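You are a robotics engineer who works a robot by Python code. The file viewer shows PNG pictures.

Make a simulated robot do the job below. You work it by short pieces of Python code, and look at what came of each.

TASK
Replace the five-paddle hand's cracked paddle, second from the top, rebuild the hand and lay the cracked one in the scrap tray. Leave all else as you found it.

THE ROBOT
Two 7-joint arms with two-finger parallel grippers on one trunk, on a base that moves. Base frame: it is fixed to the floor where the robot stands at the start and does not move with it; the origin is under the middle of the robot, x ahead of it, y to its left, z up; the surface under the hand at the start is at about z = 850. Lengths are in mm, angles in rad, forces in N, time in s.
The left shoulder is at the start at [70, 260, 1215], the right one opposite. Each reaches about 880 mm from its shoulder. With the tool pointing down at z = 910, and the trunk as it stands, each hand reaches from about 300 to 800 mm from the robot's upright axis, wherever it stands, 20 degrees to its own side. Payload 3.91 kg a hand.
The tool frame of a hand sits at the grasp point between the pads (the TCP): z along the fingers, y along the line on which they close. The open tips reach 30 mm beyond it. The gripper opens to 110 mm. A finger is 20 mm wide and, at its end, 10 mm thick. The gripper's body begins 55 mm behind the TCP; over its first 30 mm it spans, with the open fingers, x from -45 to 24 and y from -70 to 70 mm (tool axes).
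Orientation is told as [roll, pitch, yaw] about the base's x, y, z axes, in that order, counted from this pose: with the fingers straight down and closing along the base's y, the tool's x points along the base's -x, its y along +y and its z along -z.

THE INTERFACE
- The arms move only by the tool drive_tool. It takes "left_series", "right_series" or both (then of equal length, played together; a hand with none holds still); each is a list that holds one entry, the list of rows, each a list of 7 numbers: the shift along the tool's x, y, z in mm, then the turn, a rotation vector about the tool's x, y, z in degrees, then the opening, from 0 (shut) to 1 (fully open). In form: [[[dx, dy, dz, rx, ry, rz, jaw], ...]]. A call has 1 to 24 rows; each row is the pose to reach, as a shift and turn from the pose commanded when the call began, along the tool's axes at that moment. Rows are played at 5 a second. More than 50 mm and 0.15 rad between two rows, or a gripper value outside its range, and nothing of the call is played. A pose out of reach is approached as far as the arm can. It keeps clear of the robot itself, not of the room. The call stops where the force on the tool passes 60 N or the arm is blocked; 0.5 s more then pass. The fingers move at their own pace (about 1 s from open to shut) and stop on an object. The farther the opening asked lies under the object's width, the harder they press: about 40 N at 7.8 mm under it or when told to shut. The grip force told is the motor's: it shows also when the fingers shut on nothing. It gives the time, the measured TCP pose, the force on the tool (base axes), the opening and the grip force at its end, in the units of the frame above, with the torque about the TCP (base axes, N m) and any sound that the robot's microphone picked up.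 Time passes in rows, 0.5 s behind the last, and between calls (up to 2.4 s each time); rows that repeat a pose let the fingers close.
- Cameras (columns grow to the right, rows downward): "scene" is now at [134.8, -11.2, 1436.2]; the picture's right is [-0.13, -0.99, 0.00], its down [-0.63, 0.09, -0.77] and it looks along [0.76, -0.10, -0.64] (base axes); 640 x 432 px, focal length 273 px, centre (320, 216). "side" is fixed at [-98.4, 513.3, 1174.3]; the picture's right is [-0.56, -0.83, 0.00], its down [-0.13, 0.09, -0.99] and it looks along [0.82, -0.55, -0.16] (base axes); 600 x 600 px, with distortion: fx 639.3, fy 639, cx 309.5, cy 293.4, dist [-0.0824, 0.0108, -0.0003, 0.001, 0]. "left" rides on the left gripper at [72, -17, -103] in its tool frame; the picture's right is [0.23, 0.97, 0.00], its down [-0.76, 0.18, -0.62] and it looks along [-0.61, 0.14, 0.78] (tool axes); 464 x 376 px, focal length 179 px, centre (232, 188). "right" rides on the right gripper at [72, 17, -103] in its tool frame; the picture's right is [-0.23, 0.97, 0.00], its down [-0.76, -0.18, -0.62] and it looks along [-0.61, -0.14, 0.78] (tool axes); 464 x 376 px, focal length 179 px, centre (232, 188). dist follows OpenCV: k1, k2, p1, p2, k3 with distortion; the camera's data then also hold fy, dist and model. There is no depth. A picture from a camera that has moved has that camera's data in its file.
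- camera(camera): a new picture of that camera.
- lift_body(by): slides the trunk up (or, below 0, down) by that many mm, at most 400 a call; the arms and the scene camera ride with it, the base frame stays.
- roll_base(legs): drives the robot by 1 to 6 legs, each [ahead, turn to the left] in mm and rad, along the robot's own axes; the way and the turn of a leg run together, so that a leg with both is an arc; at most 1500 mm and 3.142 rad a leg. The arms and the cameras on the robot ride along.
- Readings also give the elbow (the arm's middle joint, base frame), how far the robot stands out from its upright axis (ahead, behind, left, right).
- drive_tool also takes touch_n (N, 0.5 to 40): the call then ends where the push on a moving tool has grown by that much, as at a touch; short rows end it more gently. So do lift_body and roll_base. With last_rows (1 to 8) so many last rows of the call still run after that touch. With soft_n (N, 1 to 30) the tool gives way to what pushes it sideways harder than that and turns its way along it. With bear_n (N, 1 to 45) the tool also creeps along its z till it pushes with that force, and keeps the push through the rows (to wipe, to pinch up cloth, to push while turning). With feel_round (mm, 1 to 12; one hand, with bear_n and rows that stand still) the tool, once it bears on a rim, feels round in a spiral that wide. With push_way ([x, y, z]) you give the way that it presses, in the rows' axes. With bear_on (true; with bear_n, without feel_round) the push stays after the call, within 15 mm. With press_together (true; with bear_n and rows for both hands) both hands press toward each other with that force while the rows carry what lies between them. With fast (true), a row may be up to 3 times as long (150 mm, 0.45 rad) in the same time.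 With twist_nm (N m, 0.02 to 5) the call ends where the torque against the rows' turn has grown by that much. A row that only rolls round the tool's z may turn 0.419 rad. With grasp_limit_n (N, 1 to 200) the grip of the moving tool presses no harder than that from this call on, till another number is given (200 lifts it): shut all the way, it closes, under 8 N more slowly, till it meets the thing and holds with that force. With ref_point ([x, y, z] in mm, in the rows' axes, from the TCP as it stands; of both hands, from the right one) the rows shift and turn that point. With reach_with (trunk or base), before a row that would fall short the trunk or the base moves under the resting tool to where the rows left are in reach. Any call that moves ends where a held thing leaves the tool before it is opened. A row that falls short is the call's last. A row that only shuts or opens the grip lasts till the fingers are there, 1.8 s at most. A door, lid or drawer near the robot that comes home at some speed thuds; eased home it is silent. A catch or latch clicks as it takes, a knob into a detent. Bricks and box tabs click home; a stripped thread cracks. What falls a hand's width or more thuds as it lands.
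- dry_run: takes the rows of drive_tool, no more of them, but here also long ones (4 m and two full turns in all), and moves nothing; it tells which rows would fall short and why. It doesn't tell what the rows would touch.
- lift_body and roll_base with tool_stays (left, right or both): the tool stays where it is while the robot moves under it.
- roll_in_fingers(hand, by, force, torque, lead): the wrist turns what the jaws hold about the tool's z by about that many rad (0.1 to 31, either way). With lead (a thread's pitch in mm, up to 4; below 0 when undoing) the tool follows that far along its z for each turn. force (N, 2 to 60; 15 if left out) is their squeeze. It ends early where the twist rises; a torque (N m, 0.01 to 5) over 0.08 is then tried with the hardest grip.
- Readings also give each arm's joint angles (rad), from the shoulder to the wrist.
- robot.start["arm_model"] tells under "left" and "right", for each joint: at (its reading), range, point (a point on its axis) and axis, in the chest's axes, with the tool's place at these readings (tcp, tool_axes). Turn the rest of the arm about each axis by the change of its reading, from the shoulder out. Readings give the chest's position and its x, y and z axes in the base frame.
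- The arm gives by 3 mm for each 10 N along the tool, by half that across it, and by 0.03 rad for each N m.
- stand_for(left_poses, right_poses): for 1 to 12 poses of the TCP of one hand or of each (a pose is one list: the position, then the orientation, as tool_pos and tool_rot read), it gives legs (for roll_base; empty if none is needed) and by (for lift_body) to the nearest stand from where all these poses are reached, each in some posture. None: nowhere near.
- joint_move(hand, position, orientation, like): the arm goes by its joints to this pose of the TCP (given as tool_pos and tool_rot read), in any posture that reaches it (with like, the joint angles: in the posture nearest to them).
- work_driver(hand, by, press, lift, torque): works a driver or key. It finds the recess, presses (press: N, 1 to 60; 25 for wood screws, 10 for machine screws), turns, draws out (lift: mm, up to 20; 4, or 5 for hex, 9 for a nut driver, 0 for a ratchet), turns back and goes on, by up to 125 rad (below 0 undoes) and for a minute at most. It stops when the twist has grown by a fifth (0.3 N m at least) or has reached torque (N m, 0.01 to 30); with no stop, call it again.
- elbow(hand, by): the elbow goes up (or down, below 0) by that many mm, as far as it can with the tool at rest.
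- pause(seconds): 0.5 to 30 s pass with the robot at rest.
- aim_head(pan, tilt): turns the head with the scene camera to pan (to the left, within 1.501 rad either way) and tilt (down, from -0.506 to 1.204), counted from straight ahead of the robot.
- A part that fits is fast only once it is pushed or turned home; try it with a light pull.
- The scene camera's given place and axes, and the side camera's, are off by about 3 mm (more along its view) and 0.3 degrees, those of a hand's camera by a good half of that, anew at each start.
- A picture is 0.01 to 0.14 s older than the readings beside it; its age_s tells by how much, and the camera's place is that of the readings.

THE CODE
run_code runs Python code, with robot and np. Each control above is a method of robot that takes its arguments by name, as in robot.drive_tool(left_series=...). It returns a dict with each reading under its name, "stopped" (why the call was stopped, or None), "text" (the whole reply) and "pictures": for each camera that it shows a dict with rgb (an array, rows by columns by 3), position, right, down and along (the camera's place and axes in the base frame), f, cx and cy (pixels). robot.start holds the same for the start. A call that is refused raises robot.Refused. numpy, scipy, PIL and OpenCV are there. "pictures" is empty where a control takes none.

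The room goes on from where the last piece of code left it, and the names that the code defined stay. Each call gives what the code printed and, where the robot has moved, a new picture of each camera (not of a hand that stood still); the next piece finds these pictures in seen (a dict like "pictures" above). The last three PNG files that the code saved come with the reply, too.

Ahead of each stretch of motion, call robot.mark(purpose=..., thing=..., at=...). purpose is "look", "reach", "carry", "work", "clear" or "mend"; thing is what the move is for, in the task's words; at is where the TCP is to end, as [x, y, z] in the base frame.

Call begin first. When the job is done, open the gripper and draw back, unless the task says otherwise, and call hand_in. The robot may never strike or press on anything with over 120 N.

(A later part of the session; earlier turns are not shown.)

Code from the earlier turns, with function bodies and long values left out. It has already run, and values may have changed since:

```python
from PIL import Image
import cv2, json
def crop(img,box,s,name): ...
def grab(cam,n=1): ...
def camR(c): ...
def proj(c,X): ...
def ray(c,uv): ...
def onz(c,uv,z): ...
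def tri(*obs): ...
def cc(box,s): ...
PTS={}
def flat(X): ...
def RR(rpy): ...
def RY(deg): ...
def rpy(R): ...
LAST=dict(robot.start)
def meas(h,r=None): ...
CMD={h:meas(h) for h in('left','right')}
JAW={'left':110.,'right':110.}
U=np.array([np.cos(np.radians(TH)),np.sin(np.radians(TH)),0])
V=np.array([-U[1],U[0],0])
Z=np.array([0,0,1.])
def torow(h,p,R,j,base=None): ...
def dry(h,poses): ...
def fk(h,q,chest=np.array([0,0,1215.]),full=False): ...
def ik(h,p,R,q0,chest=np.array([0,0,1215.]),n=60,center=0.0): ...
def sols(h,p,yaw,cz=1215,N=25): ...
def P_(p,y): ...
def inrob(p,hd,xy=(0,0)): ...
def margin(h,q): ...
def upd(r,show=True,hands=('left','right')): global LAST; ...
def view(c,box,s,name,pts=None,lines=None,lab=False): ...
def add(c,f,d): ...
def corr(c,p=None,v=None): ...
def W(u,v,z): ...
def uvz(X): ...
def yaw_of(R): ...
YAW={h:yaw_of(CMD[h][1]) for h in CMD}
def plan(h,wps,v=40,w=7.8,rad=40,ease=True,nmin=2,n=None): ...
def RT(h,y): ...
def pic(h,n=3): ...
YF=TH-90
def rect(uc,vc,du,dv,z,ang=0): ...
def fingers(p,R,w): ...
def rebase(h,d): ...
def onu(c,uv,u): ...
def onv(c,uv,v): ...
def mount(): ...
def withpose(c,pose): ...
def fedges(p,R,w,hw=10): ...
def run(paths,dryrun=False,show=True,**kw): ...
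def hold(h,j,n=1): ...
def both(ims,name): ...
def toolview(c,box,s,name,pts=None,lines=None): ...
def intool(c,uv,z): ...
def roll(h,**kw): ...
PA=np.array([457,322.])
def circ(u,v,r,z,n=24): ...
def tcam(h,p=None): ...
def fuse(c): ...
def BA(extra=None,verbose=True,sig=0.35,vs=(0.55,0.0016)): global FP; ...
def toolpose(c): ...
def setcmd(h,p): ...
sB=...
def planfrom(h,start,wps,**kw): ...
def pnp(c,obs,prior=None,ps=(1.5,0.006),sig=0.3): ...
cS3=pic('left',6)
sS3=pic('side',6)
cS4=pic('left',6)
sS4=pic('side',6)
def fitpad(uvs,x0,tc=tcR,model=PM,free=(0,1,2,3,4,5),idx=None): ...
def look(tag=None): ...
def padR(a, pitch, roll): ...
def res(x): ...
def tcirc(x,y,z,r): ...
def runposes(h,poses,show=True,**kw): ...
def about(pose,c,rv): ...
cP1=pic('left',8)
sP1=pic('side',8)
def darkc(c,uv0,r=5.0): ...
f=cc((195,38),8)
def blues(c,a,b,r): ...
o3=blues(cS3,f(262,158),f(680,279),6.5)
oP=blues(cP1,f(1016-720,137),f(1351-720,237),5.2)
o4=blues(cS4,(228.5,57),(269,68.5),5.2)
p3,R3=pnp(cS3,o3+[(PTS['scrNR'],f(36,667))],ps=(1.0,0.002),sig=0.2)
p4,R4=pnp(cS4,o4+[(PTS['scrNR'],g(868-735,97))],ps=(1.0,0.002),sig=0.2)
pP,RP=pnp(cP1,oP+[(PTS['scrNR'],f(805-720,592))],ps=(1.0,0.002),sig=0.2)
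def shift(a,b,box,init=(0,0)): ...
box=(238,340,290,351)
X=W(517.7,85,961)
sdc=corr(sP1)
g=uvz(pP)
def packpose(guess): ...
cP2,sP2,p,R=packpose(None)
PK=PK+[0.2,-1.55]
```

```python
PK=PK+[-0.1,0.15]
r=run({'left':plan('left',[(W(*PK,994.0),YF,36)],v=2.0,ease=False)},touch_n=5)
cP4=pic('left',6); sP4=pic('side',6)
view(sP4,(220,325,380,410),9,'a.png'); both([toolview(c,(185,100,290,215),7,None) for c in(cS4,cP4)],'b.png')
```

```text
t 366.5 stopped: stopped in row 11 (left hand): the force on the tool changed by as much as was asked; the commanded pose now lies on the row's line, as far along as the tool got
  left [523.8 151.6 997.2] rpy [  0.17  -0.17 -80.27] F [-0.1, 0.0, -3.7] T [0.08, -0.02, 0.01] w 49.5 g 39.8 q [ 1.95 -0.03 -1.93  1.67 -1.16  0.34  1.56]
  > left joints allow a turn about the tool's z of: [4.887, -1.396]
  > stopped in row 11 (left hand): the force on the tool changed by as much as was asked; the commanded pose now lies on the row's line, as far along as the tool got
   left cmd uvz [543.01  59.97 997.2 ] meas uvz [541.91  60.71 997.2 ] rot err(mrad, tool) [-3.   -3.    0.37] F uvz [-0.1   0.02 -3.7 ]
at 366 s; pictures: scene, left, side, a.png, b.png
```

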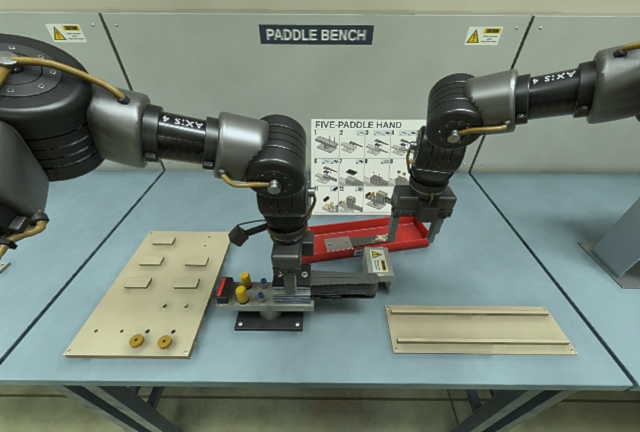

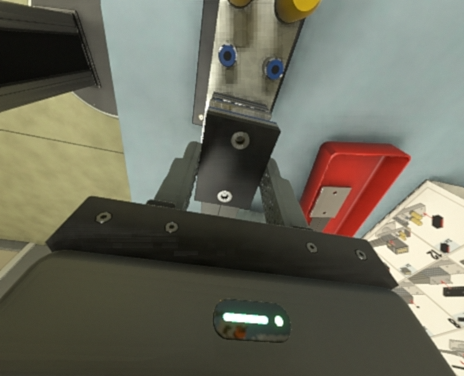

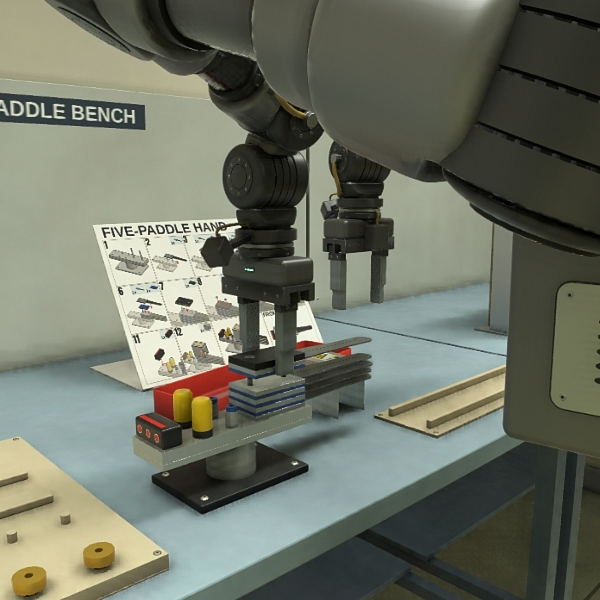

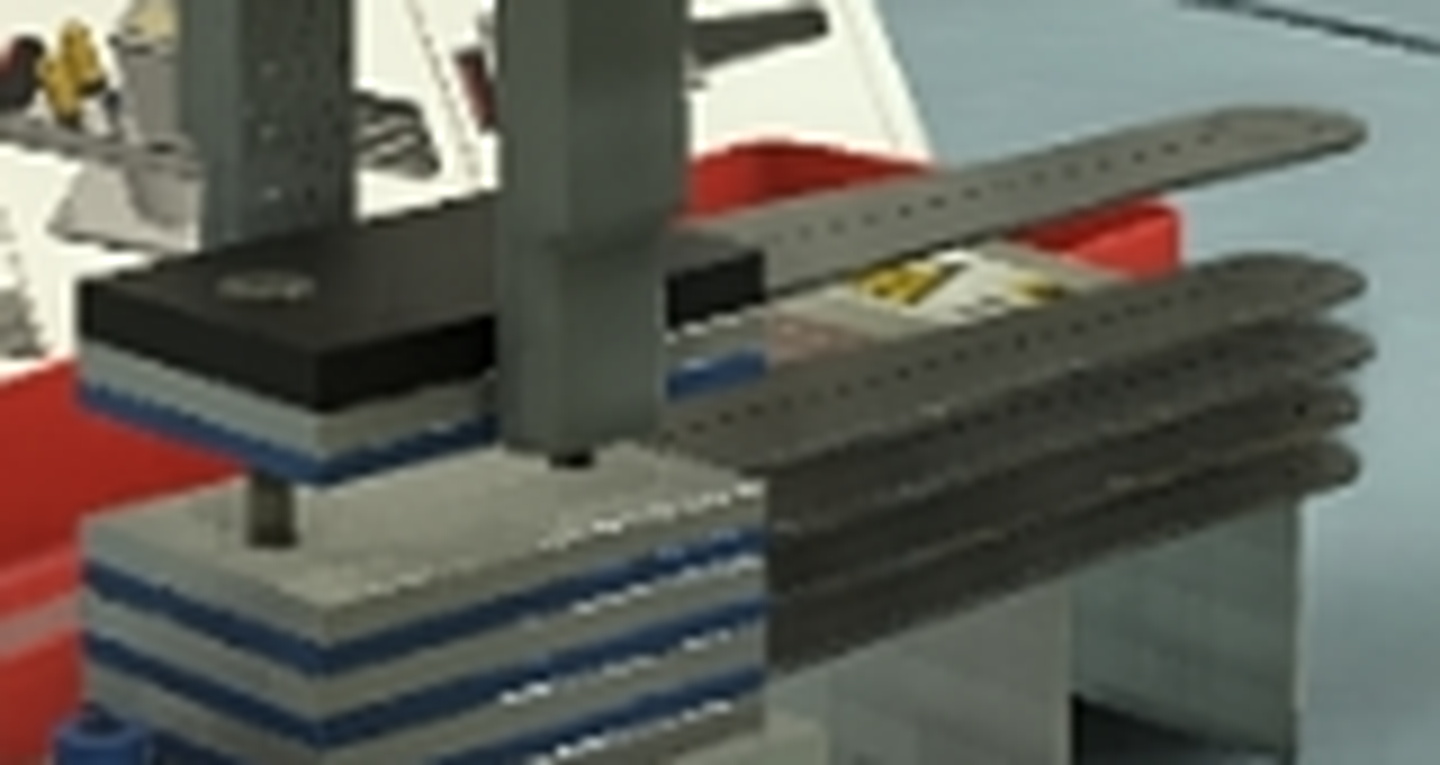

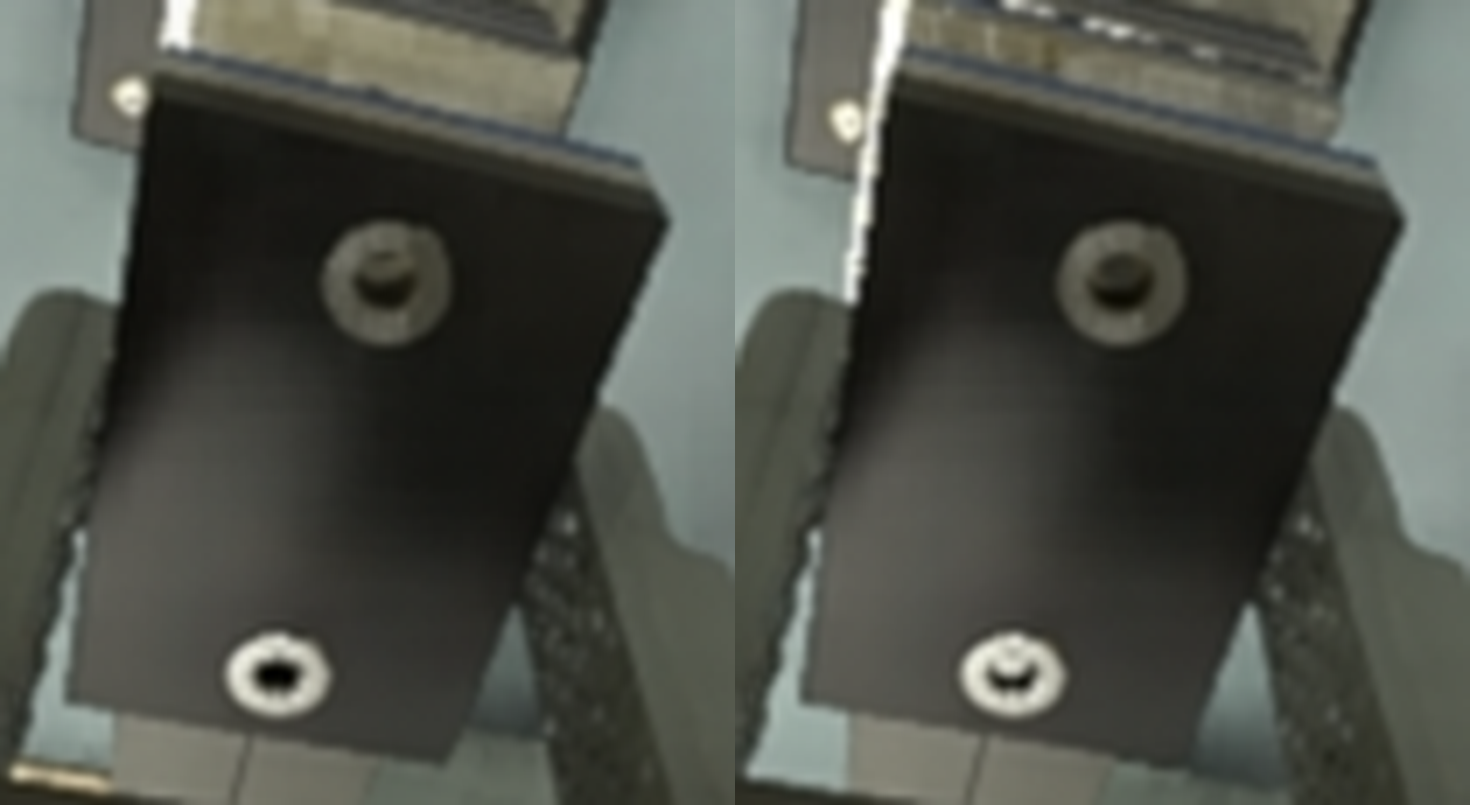

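```python
def wiggle(h,n,rad,force,jaw,a0=0.0,per=7,off=(0,0),tail=2):
    p,R=CMD[h]; ps=[]
    for i in range(n):
        a=a0+i*2*np.pi/per; rr=rad if i<n-tail else 0.0
        ps.append((p+W(off[0]+rr*np.cos(a),off[1]+rr*np.sin(a),0),R,jaw))
    return runposes(h,ps,bear_n=force)
r=wiggle('left',12,0.5,3.0,36,a0=np.pi/2)
cP5=pic('left',6); sP5=pic('side',6)
view(sP5,(220,325,380,410),9,'a.png'); both([toolview(c,(185,100,290,215),7,None) for c in(cS4,cP5)],'b.png')
```

```text
t 369.1 stopped: None
  left [524.1 151.8 987.1] rpy [  0.17  -0.17 -80.27] F [0.2, -0.1, -2.7] T [0.03, 0.04, 0.0] w 49.5 g 40.0 q [ 1.93 -0.04 -1.94  1.67 -1.15  0.31  1.56]
  > left joints allow a turn about the tool's z of: [4.887, -1.396]
   left cmd uvz [543.01  59.97 987.1 ] meas uvz [542.24  60.85 987.1 ] F uvz [ 0.18 -0.13 -2.7 ] mean None T uvz [0.04 0.03 0.  ]
at 369 s; pictures: scene, left, side, a.png, b.png
```

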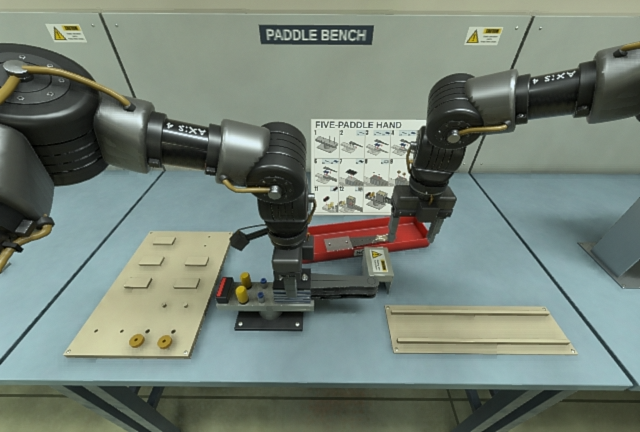

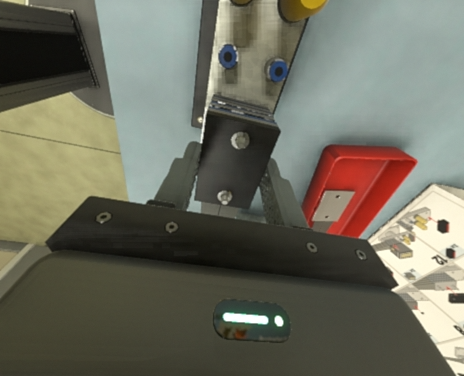

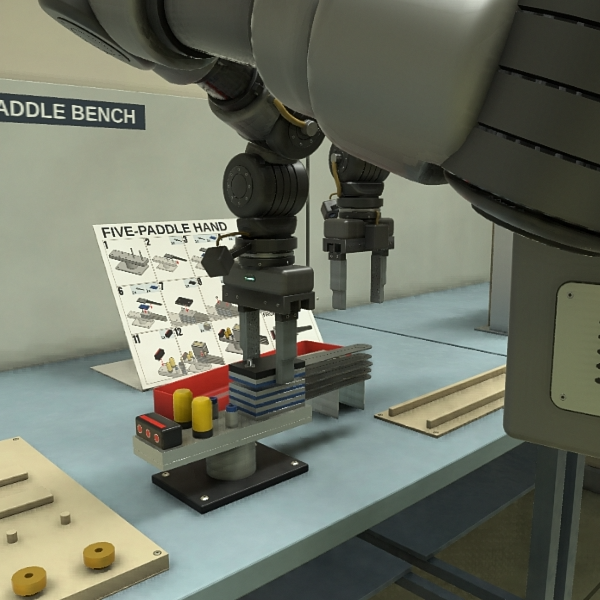

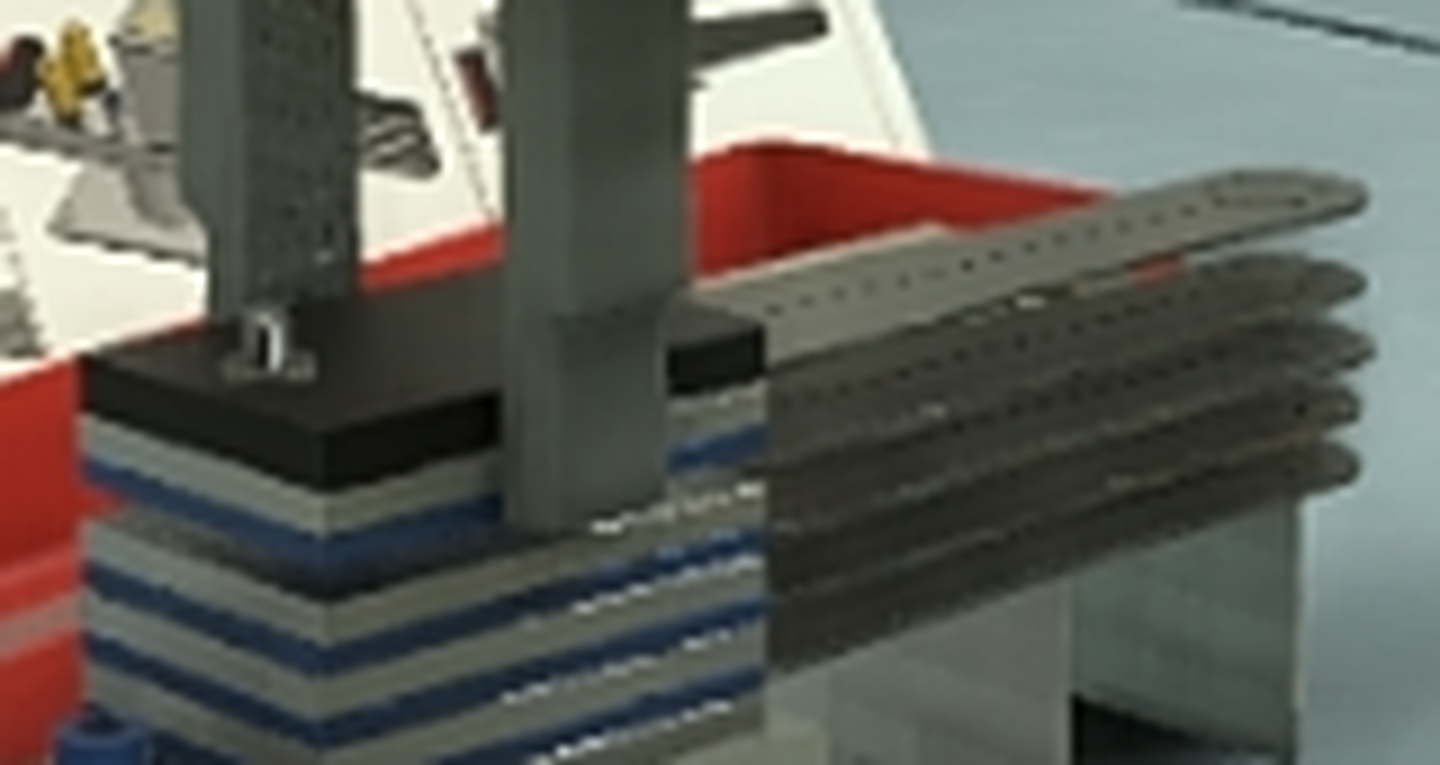

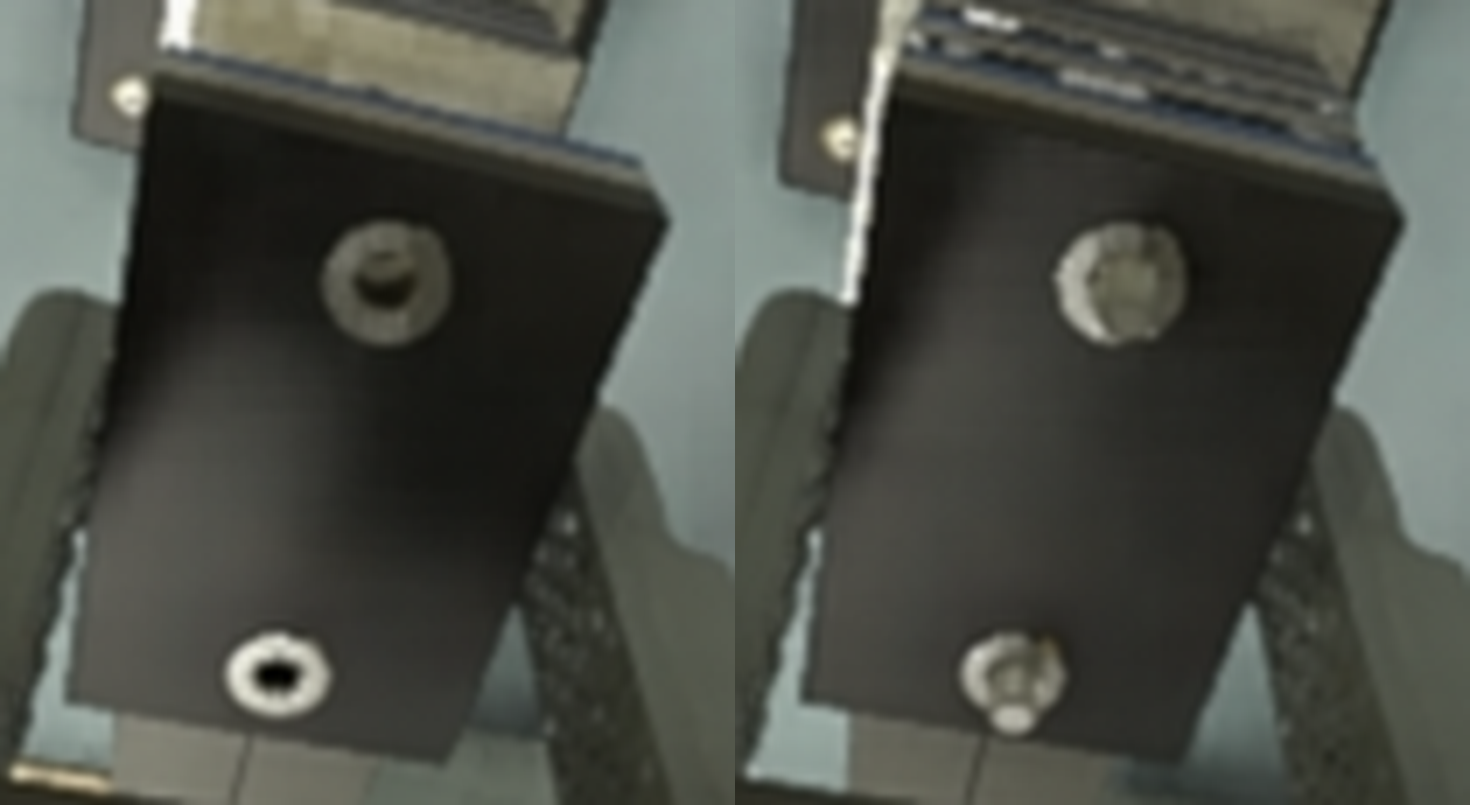

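```python
g=uvz(CMD['left'][0])
r=run({'left':plan('left',[(W(g[0],g[1],g[2]-7.5),YF,36)],v=1.6,ease=False)},touch_n=6)
cP6=pic('left',6); sP6=pic('side',8)
Image.fromarray(np.vstack([view(s_,(220,335,380,420),9,None) for s_ in(sS3,sP6)])).save('a.png'); both([toolview(c,(185,100,290,215),7,None) for c in(cS3,cP6)],'b.png')
```

```text
t 370.7 stopped: stopped in row 5 (left hand): the force on the tool changed by as much as was asked; the commanded pose now lies on the row's line, as far along as the tool got
  left [524.8 152.  984.5] rpy [  0.17  -0.17 -80.27] F [0.5, -0.1, -1.5] T [0.06, 0.02, -0.01] w 49.5 g 40.4 q [ 1.92 -0.04 -1.94  1.67 -1.15  0.31  1.56]
  > left joints allow a turn about the tool's z of: [4.887, -1.396]
  > stopped in row 5 (left hand): the force on the tool changed by as much as was asked; the commanded pose now lies on the row's line, as far along as the tool got
   left cmd uvz [543.01  59.97 984.51] meas uvz [542.96  60.93 984.5 ] rot err(mrad, tool) [-3.   -3.    0.37] F uvz [ 0.48 -0.18 -1.5 ]
at 371 s; pictures: scene, left, side, a.png, b.png
```

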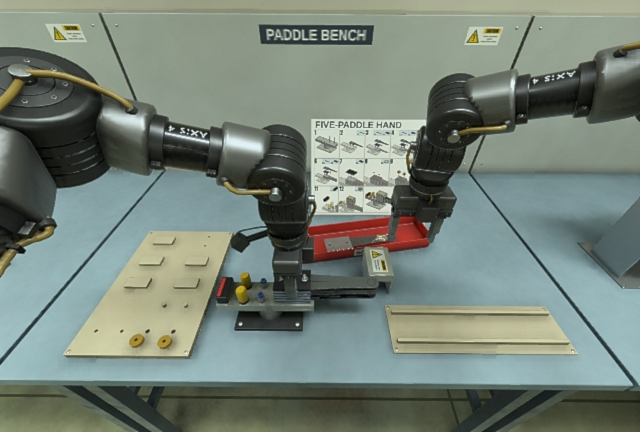

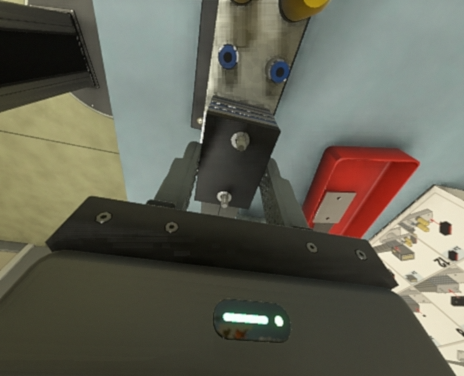

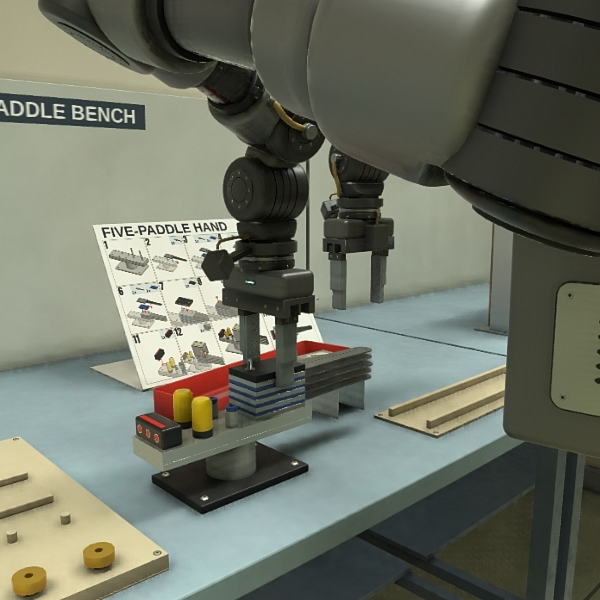

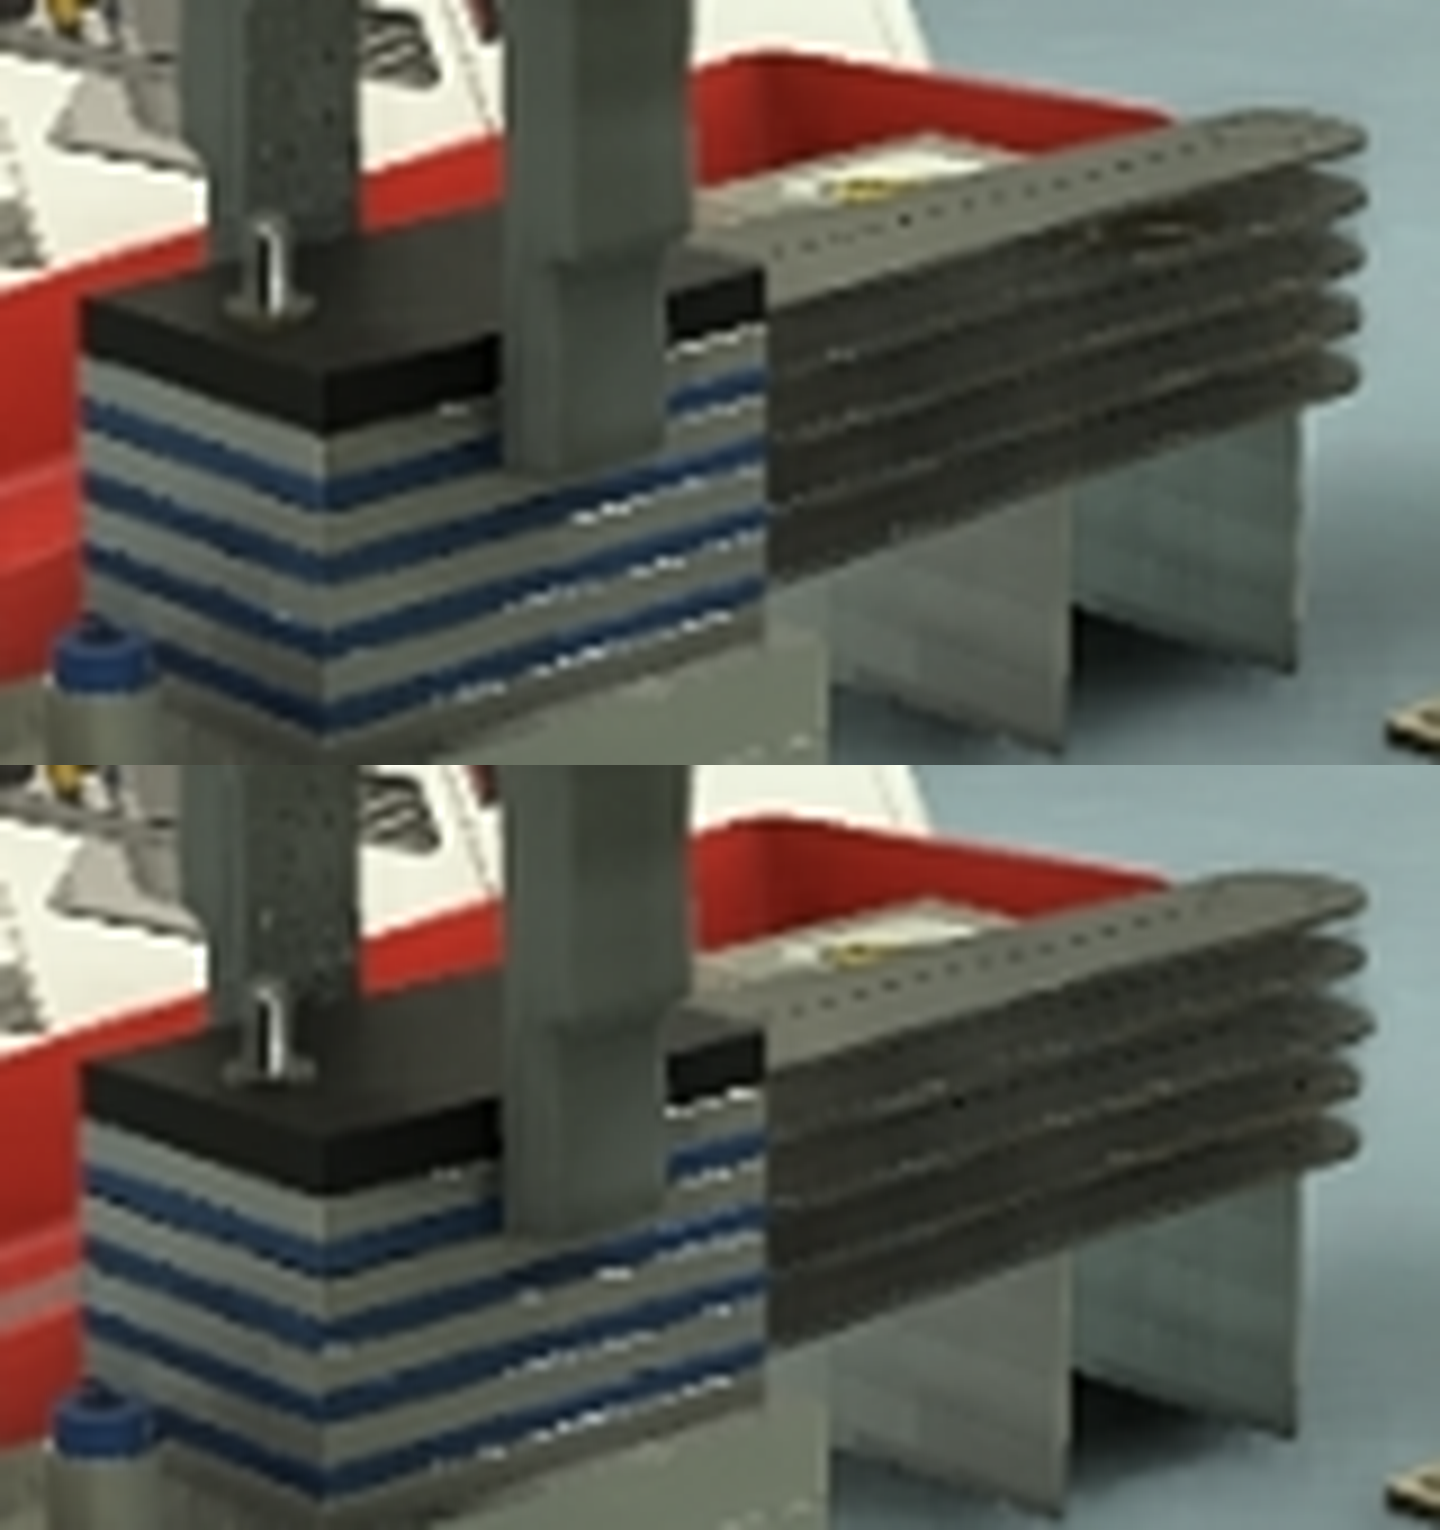

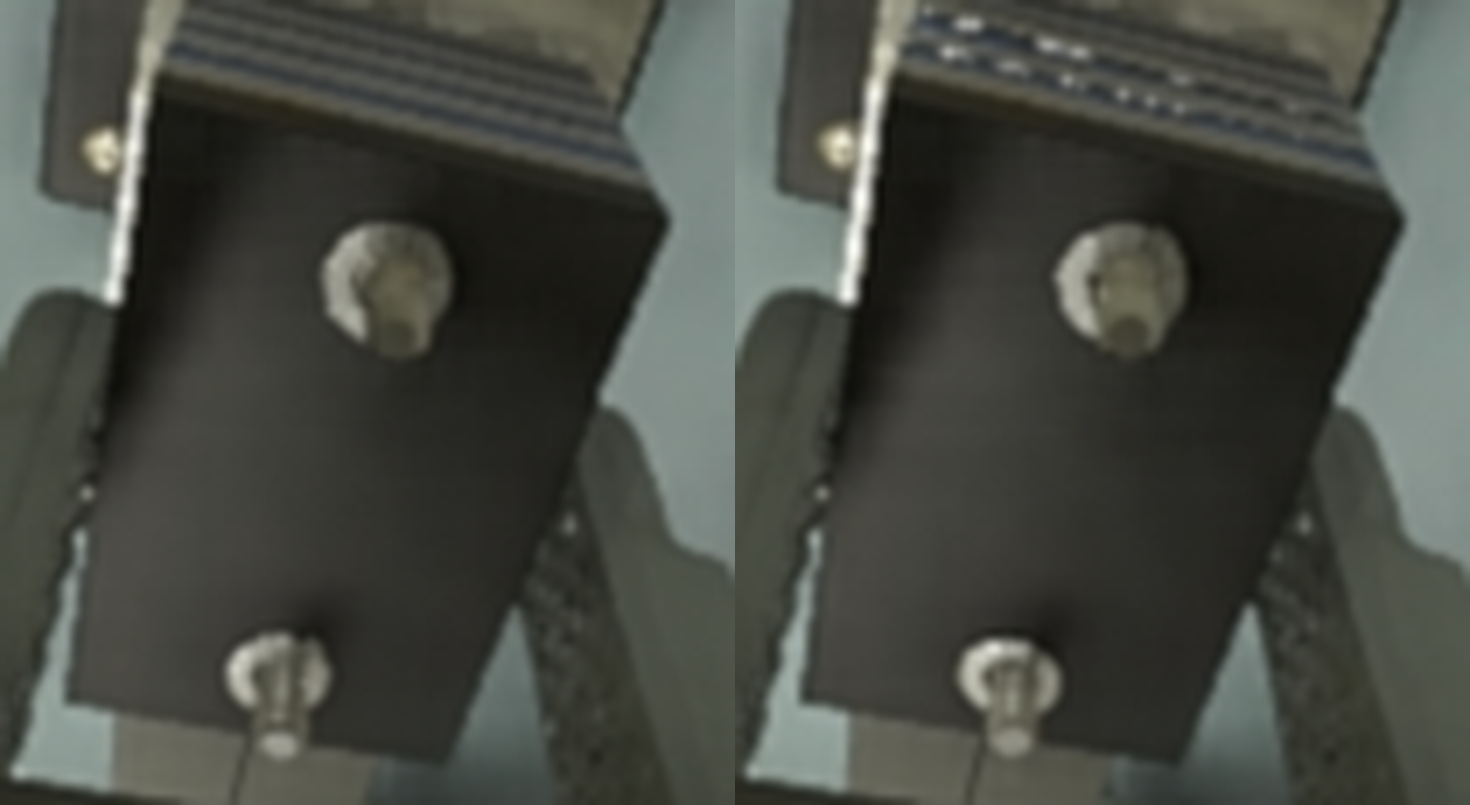

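```python
g=uvz(CMD['left'][0]); setcmd('left',W(g[0]-0.1,g[1]+1.0,g[2]-0.8)); g=uvz(CMD['left'][0])
pre=hold('left',60,2)
pl=pre+planfrom('left',pre[-1],[(W(g[0],g[1],1050),YF,60,24),(W(PA[0],PA[1]-1,1020),-55,42),(W(PA[0],PA[1]-1,922),-55,40,28)],rad=[22,75])
r=run({'left':pl},dryrun=True)
if 'short' not in r['text']:
    robot.mark(purpose='reach',thing="the first thumb nut",at=list(W(*PA,898.5)))
    r=run({'left':pl})
    cR1=pic('left',5); sR1=pic('side',10)
    Image.fromarray(np.vstack([view(s_,(225,342,310,385),17,None) for s_ in(sB,sR1)])).save('a.png')
    toolview(cR1,(170,60,290,200),8,'b.png',[[0,0,44]])
```

```text
16 rows; every row is in reach
t 375.3 stopped: None
  left [393.9 393.1 921.5] rpy [  0.29  -0.17 -54.95] F [0.4, 1.4, -0.2] T [0.01, 0.0, 0.01] w 40.7 g 0.0 q [ 1.84  0.67 -2.07  2.17 -1.18 -0.02  1.75]
  > left joints allow a turn about the tool's z of: [4.712, -1.222]
   left cmd uvz [457. 321. 922.] meas uvz [454.78 320.72 921.5 ] rot err(mrad, tool) [-5.   -3.   -0.94] F uvz [ 0.63  1.31 -0.2 ]
at 375 s; pictures: scene, left, side, a.png, b.png
```

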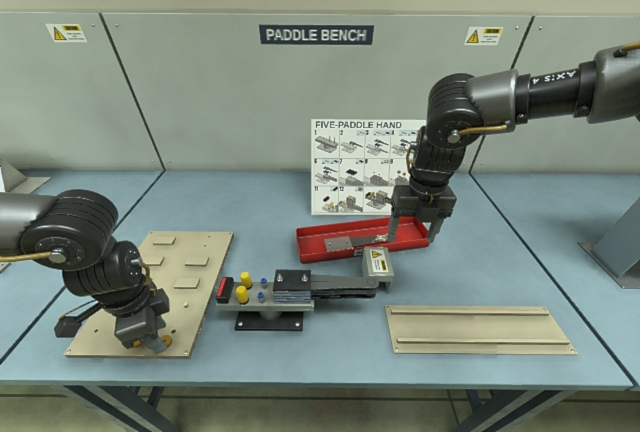

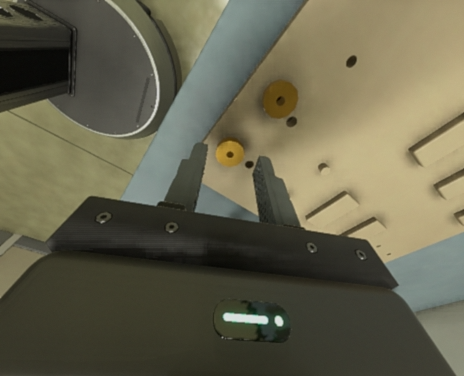

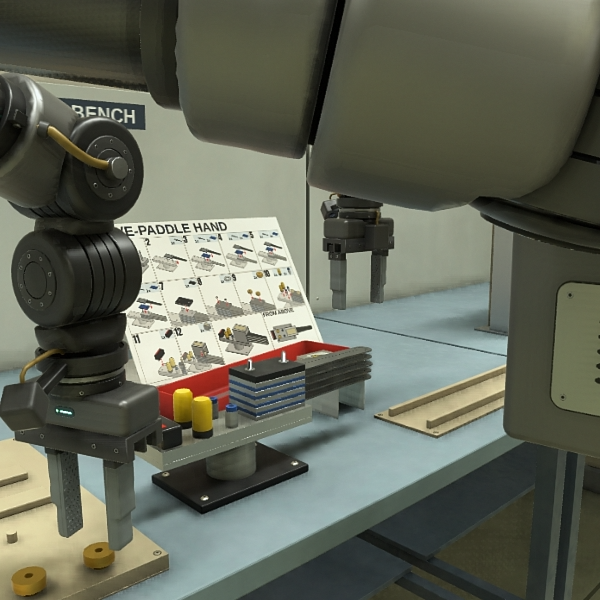

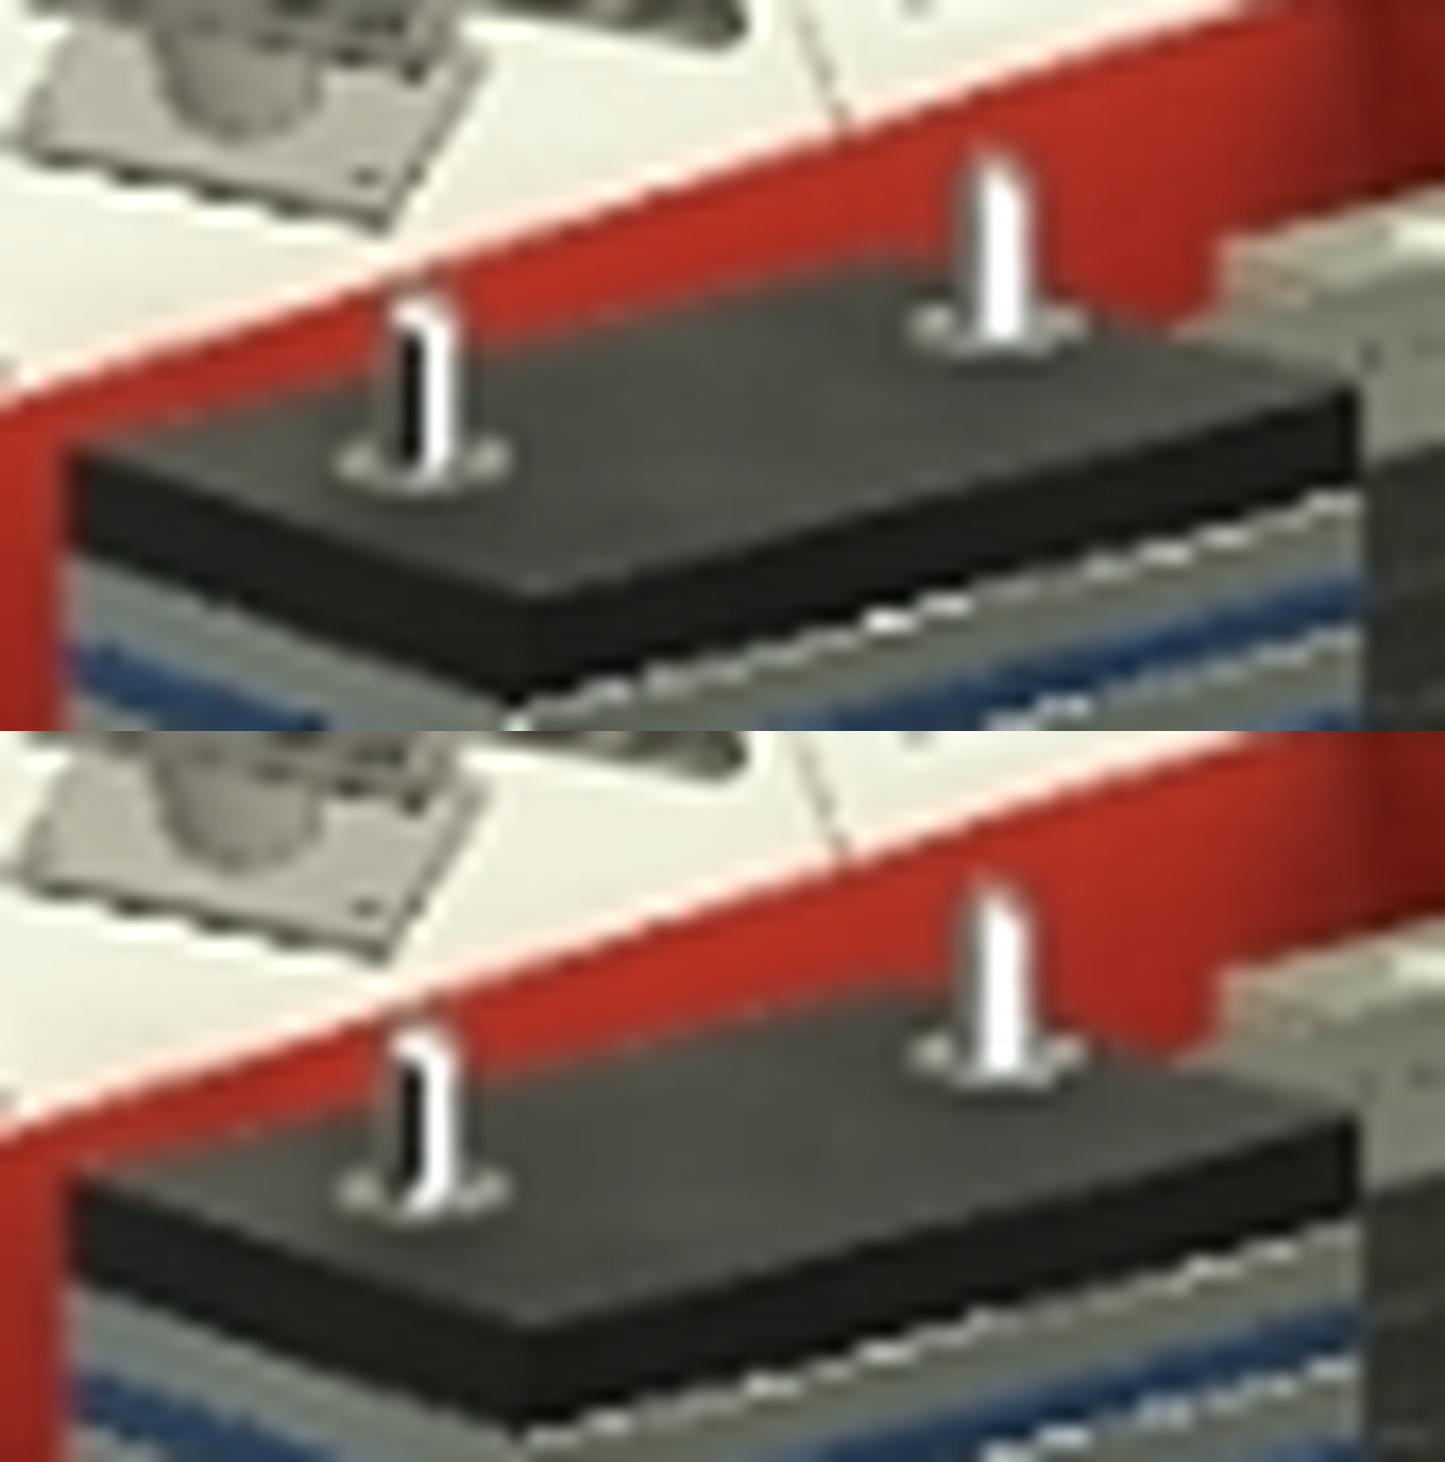

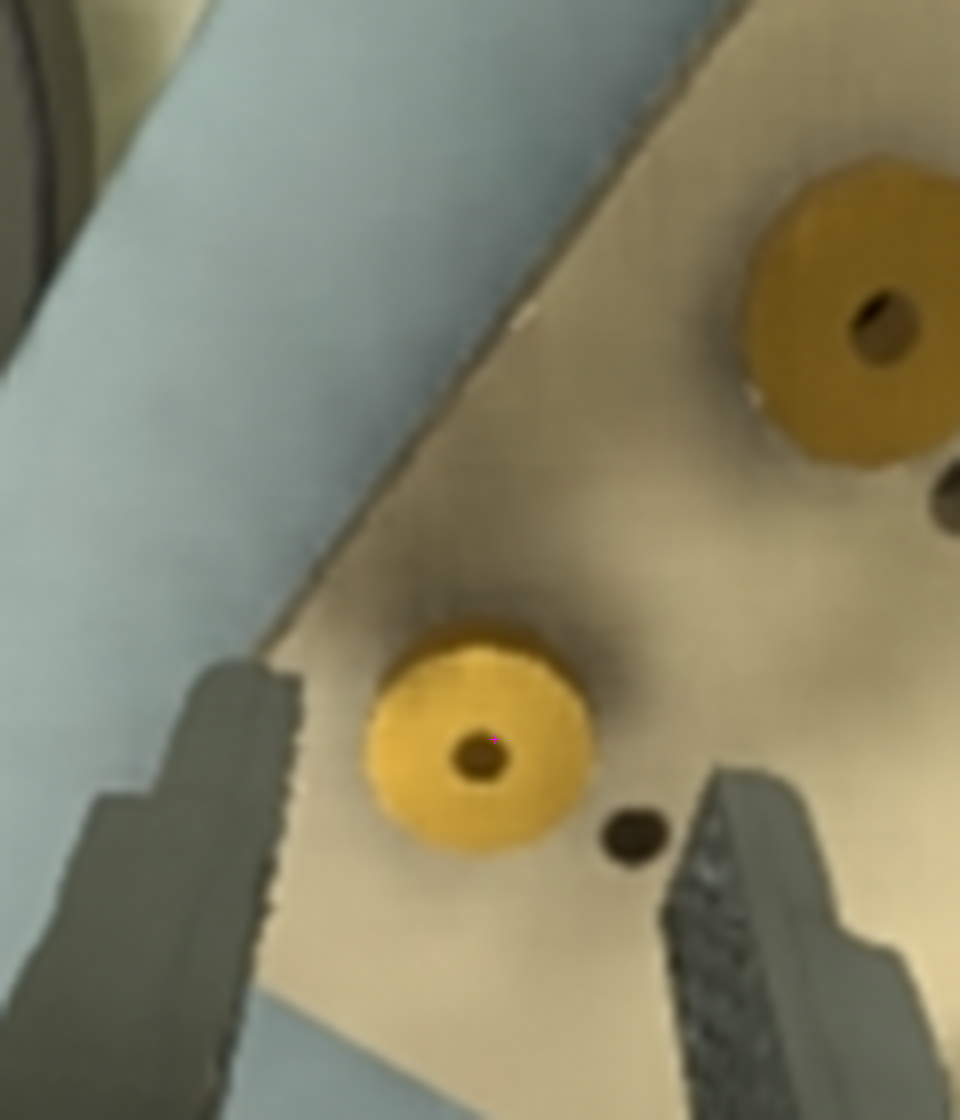

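```python
tcL=tcam('left'); f=cc((170,60),8)
p,R=pnp(cR1,[(PTS['h1'],f(635,836)),(PTS['h2'],(291.7,122)),(PTS['h3'],(351.3,61.3))],ps=(1.0,0.002))
zt=p[2]-879.3; n=onz(tcL,f(481,757),zt); print('nut in tool',n,'dia',np.linalg.norm(onz(tcL,f(365,750),zt)-onz(tcL,f(597,750),zt)))
nB=onz(tcL,f(885,327),zt); NUTB=uvz(p+R@nB); print('nut A',uvz(p+R@n),'nut B',NUTB)
G=CMD['left'][0]+CMD['left'][1]@np.array([n[0],n[1],zt-19.5])
pl=plan('left',[(G+Z*10,-55,37),(G,-55,36)],v=10,rad=5)+[np.r_[G,-55,10]]*2
r=run({'left':pl},grasp_limit_n=20)
cR2=pic('left',5); toolview(cR2,(200,137,270,195),14,'a.png',[[0,0,19.5]])
```

```text
pnp [455.88 321.63 920.81] rpy [  0.3   -0.18 -54.97] res [ 0.1  0.1  0.  -0.3 -0.   0.2]
nut in tool [-1.2  -1.29 41.51] dia 25.612877798962273
nut A [455.47 319.98 879.3 ] nut B [457.46 377.57 879.28]
t 378.1 stopped: None
  left [394.  391.8 899.3] rpy [  0.17  -0.17 -54.95] F [0.0, -0.1, 0.4] T [0.01, 0.05, 0.01] w 23.4 g 20.4 q [ 1.78  0.66 -2.08  2.15 -1.16 -0.07  1.73]
  > left joints allow a turn about the tool's z of: [4.712, -1.222]
   left cmd uvz [456.34 319.37 899.99] meas uvz [454.66 319.42 899.3 ] rot err(mrad, tool) [-3.   -3.   -0.94] F uvz [-0.02 -0.1   0.4 ]
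at 378 s; pictures: scene, left, side, a.png
```

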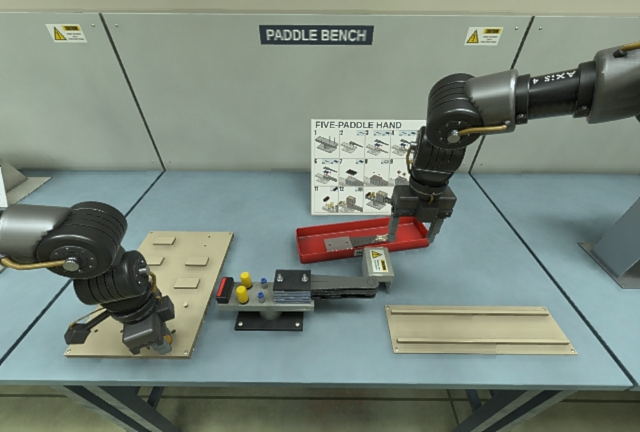

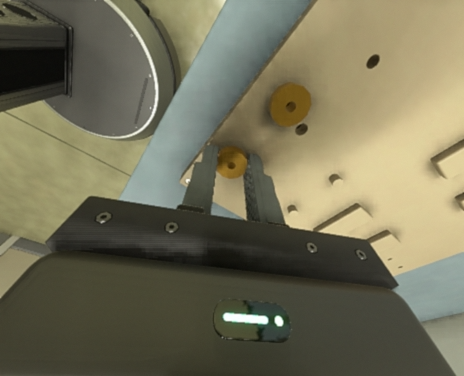

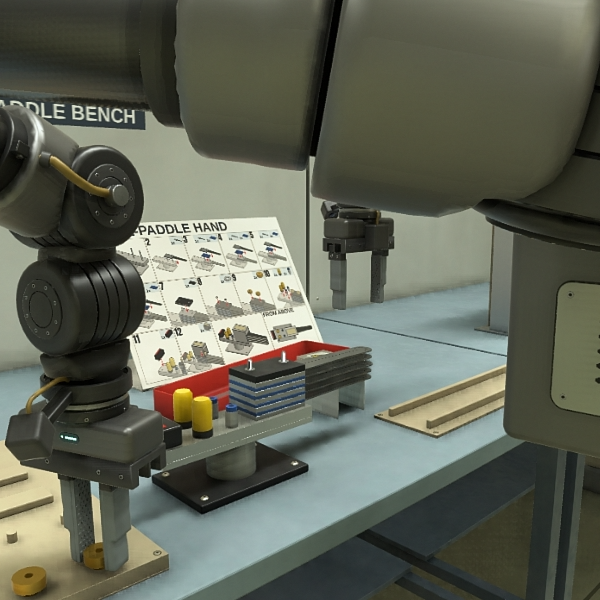

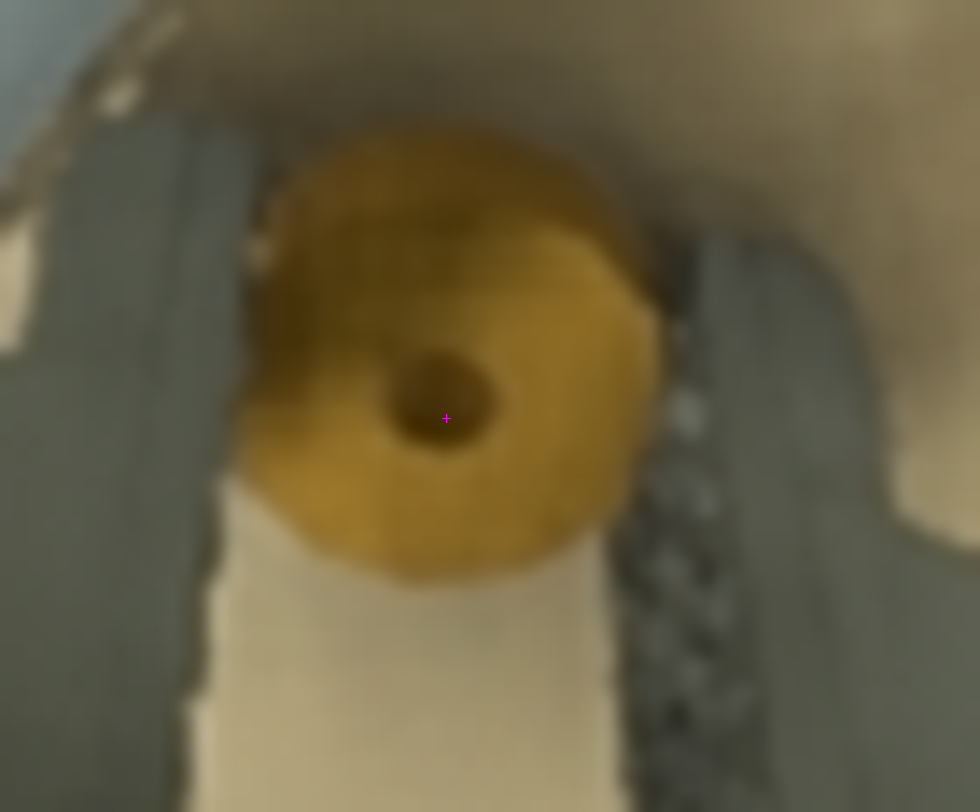

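```python
import inspect
print(PTS.keys())
for k,v in PTS.items(): print(k, np.round(uvz(v),2))
print(uvz(CMD['left'][0]), YAW, JAW)
print(LAST['text'] if isinstance(LAST,dict) and 'text' in LAST else LAST)
```

```text
dict_keys(['scrNL', 'scrNR', 'covNL', 'covNR', 'covFL', 'blueN', 'blueF', 'tip', 'rkNL', 'rkFL', 'rkNR', 'rkFR', 'spN', 'spF', 'h1', 'h2', 'h3', 'sh1', 'sh2', 'bdNR', 'bdFR', 'pin1', 'pin2', 'covFR', 'trFL', 'trFR', 'nutA', 'nutB', 'studA', 'studB', 'washA', 'washB'])
scrNL [504.65 179.81 858.92]
scrNR [504.58  53.92 858.99]
covNL [515.16 104.1  993.56]
covNR [514.88  18.35 993.46]
covFL [571.12 104.93 993.63]
blueN [524.96 127.62 941.06]
blueF [560.66 127.41 941.05]
tip [ 544.06 -101.69  958.98]
rkNL [ 454.09 -154.6   852.53]
rkFL [ 551.21 -155.29  852.48]
rkNR [ 456.12 -521.94  852.45]
rkFR [ 551.81 -521.99  852.53]
spN [ 478.79 -413.56  870.61]
spF [ 529.52 -413.08  870.62]
h1 [482.87 316.95 864.08]
h2 [482.83 372.03 864.07]
h3 [482.89 426.89 864.11]
sh1 [734.57 331.78 864.11]
sh2 [770.53 331.44 864.09]
bdNR [439.99 273.9  863.96]
bdFR [785.35 274.24 864.03]
pin1 [542.91 311.73 872.59]
pin2 [543.35 361.77 872.41]
covFR [569.45  20.07 996.75]
trFL [782.81  75.54 888.05]
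trFR [ 840.81 -286.07  897.56]
nutA [542.94  87.04 983.16]
nutB [542.76  36.05 983.1 ]
studA [542.89  87.03 982.55]
studB [542.57  36.32 982.75]
washA [542.56  87.31 970.54]
washB [542.17  36.37 970.7 ]
[456.34 319.37 899.99] {'left': np.float64(-55.0), 'right': -170.25} {'left': np.float64(10.0), 'right': np.float64(76.0)}
t: 378.1
left_tool_pos: [394.0, 391.8, 899.3]
left_tool_rot: [0.003, -0.003, -0.959]
left_wrist_force: [0.0, -0.1, 0.4]
left_mean force: [-0.12, 0.01, 0.45]
left_ft_torque: [0.01, 0.05, 0.01]
left_grip_width: 23.4
left_grasp_force: 20.4
left_joint angles: [1.782, 0.663, -2.08, 2.149, -1.162, -0.065, 1.733]
left_elbow: [282.3, 574.3, 1259.1]
right_tool_pos: [655.6, -85.4, 1028.5]
right_tool_rot: [-0.005, -0.002, -2.973]
right_wrist_force: [0.3, -0.5, -0.1]
right_mean force: [0.33, 0.11, -0.1]
right_ft_torque: [-0.01, 0.03, -0.02]
right_grip_width: 75.4
right_grasp_force: 0.0
right_joint angles: [2.131, 0.527, -2.243, 1.792, -1.108, 0.393, -0.237]
right_elbow: [542.0, -285.7, 1373.8]
left joints allow a turn about the tool's z of: [4.712, -1.222]
trunk travel left (down, up): [-720.0, 220.0]
robot x, y, heading: [59.9, 6.7, 0.307]
stands out: [632.0, 284.0, 549.0, 510.0]
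chest position: [64.5, 9.7, 1209.8]
chest axes: [[0.9522, 0.3055, -0.0001], [-0.3055, 0.9522, 0.0], [0.0001, 0.0, 1.0]]
head pan, tilt: [-0.134, 0.691]
at 378 s; pictures: none, as the robot has not moved
```

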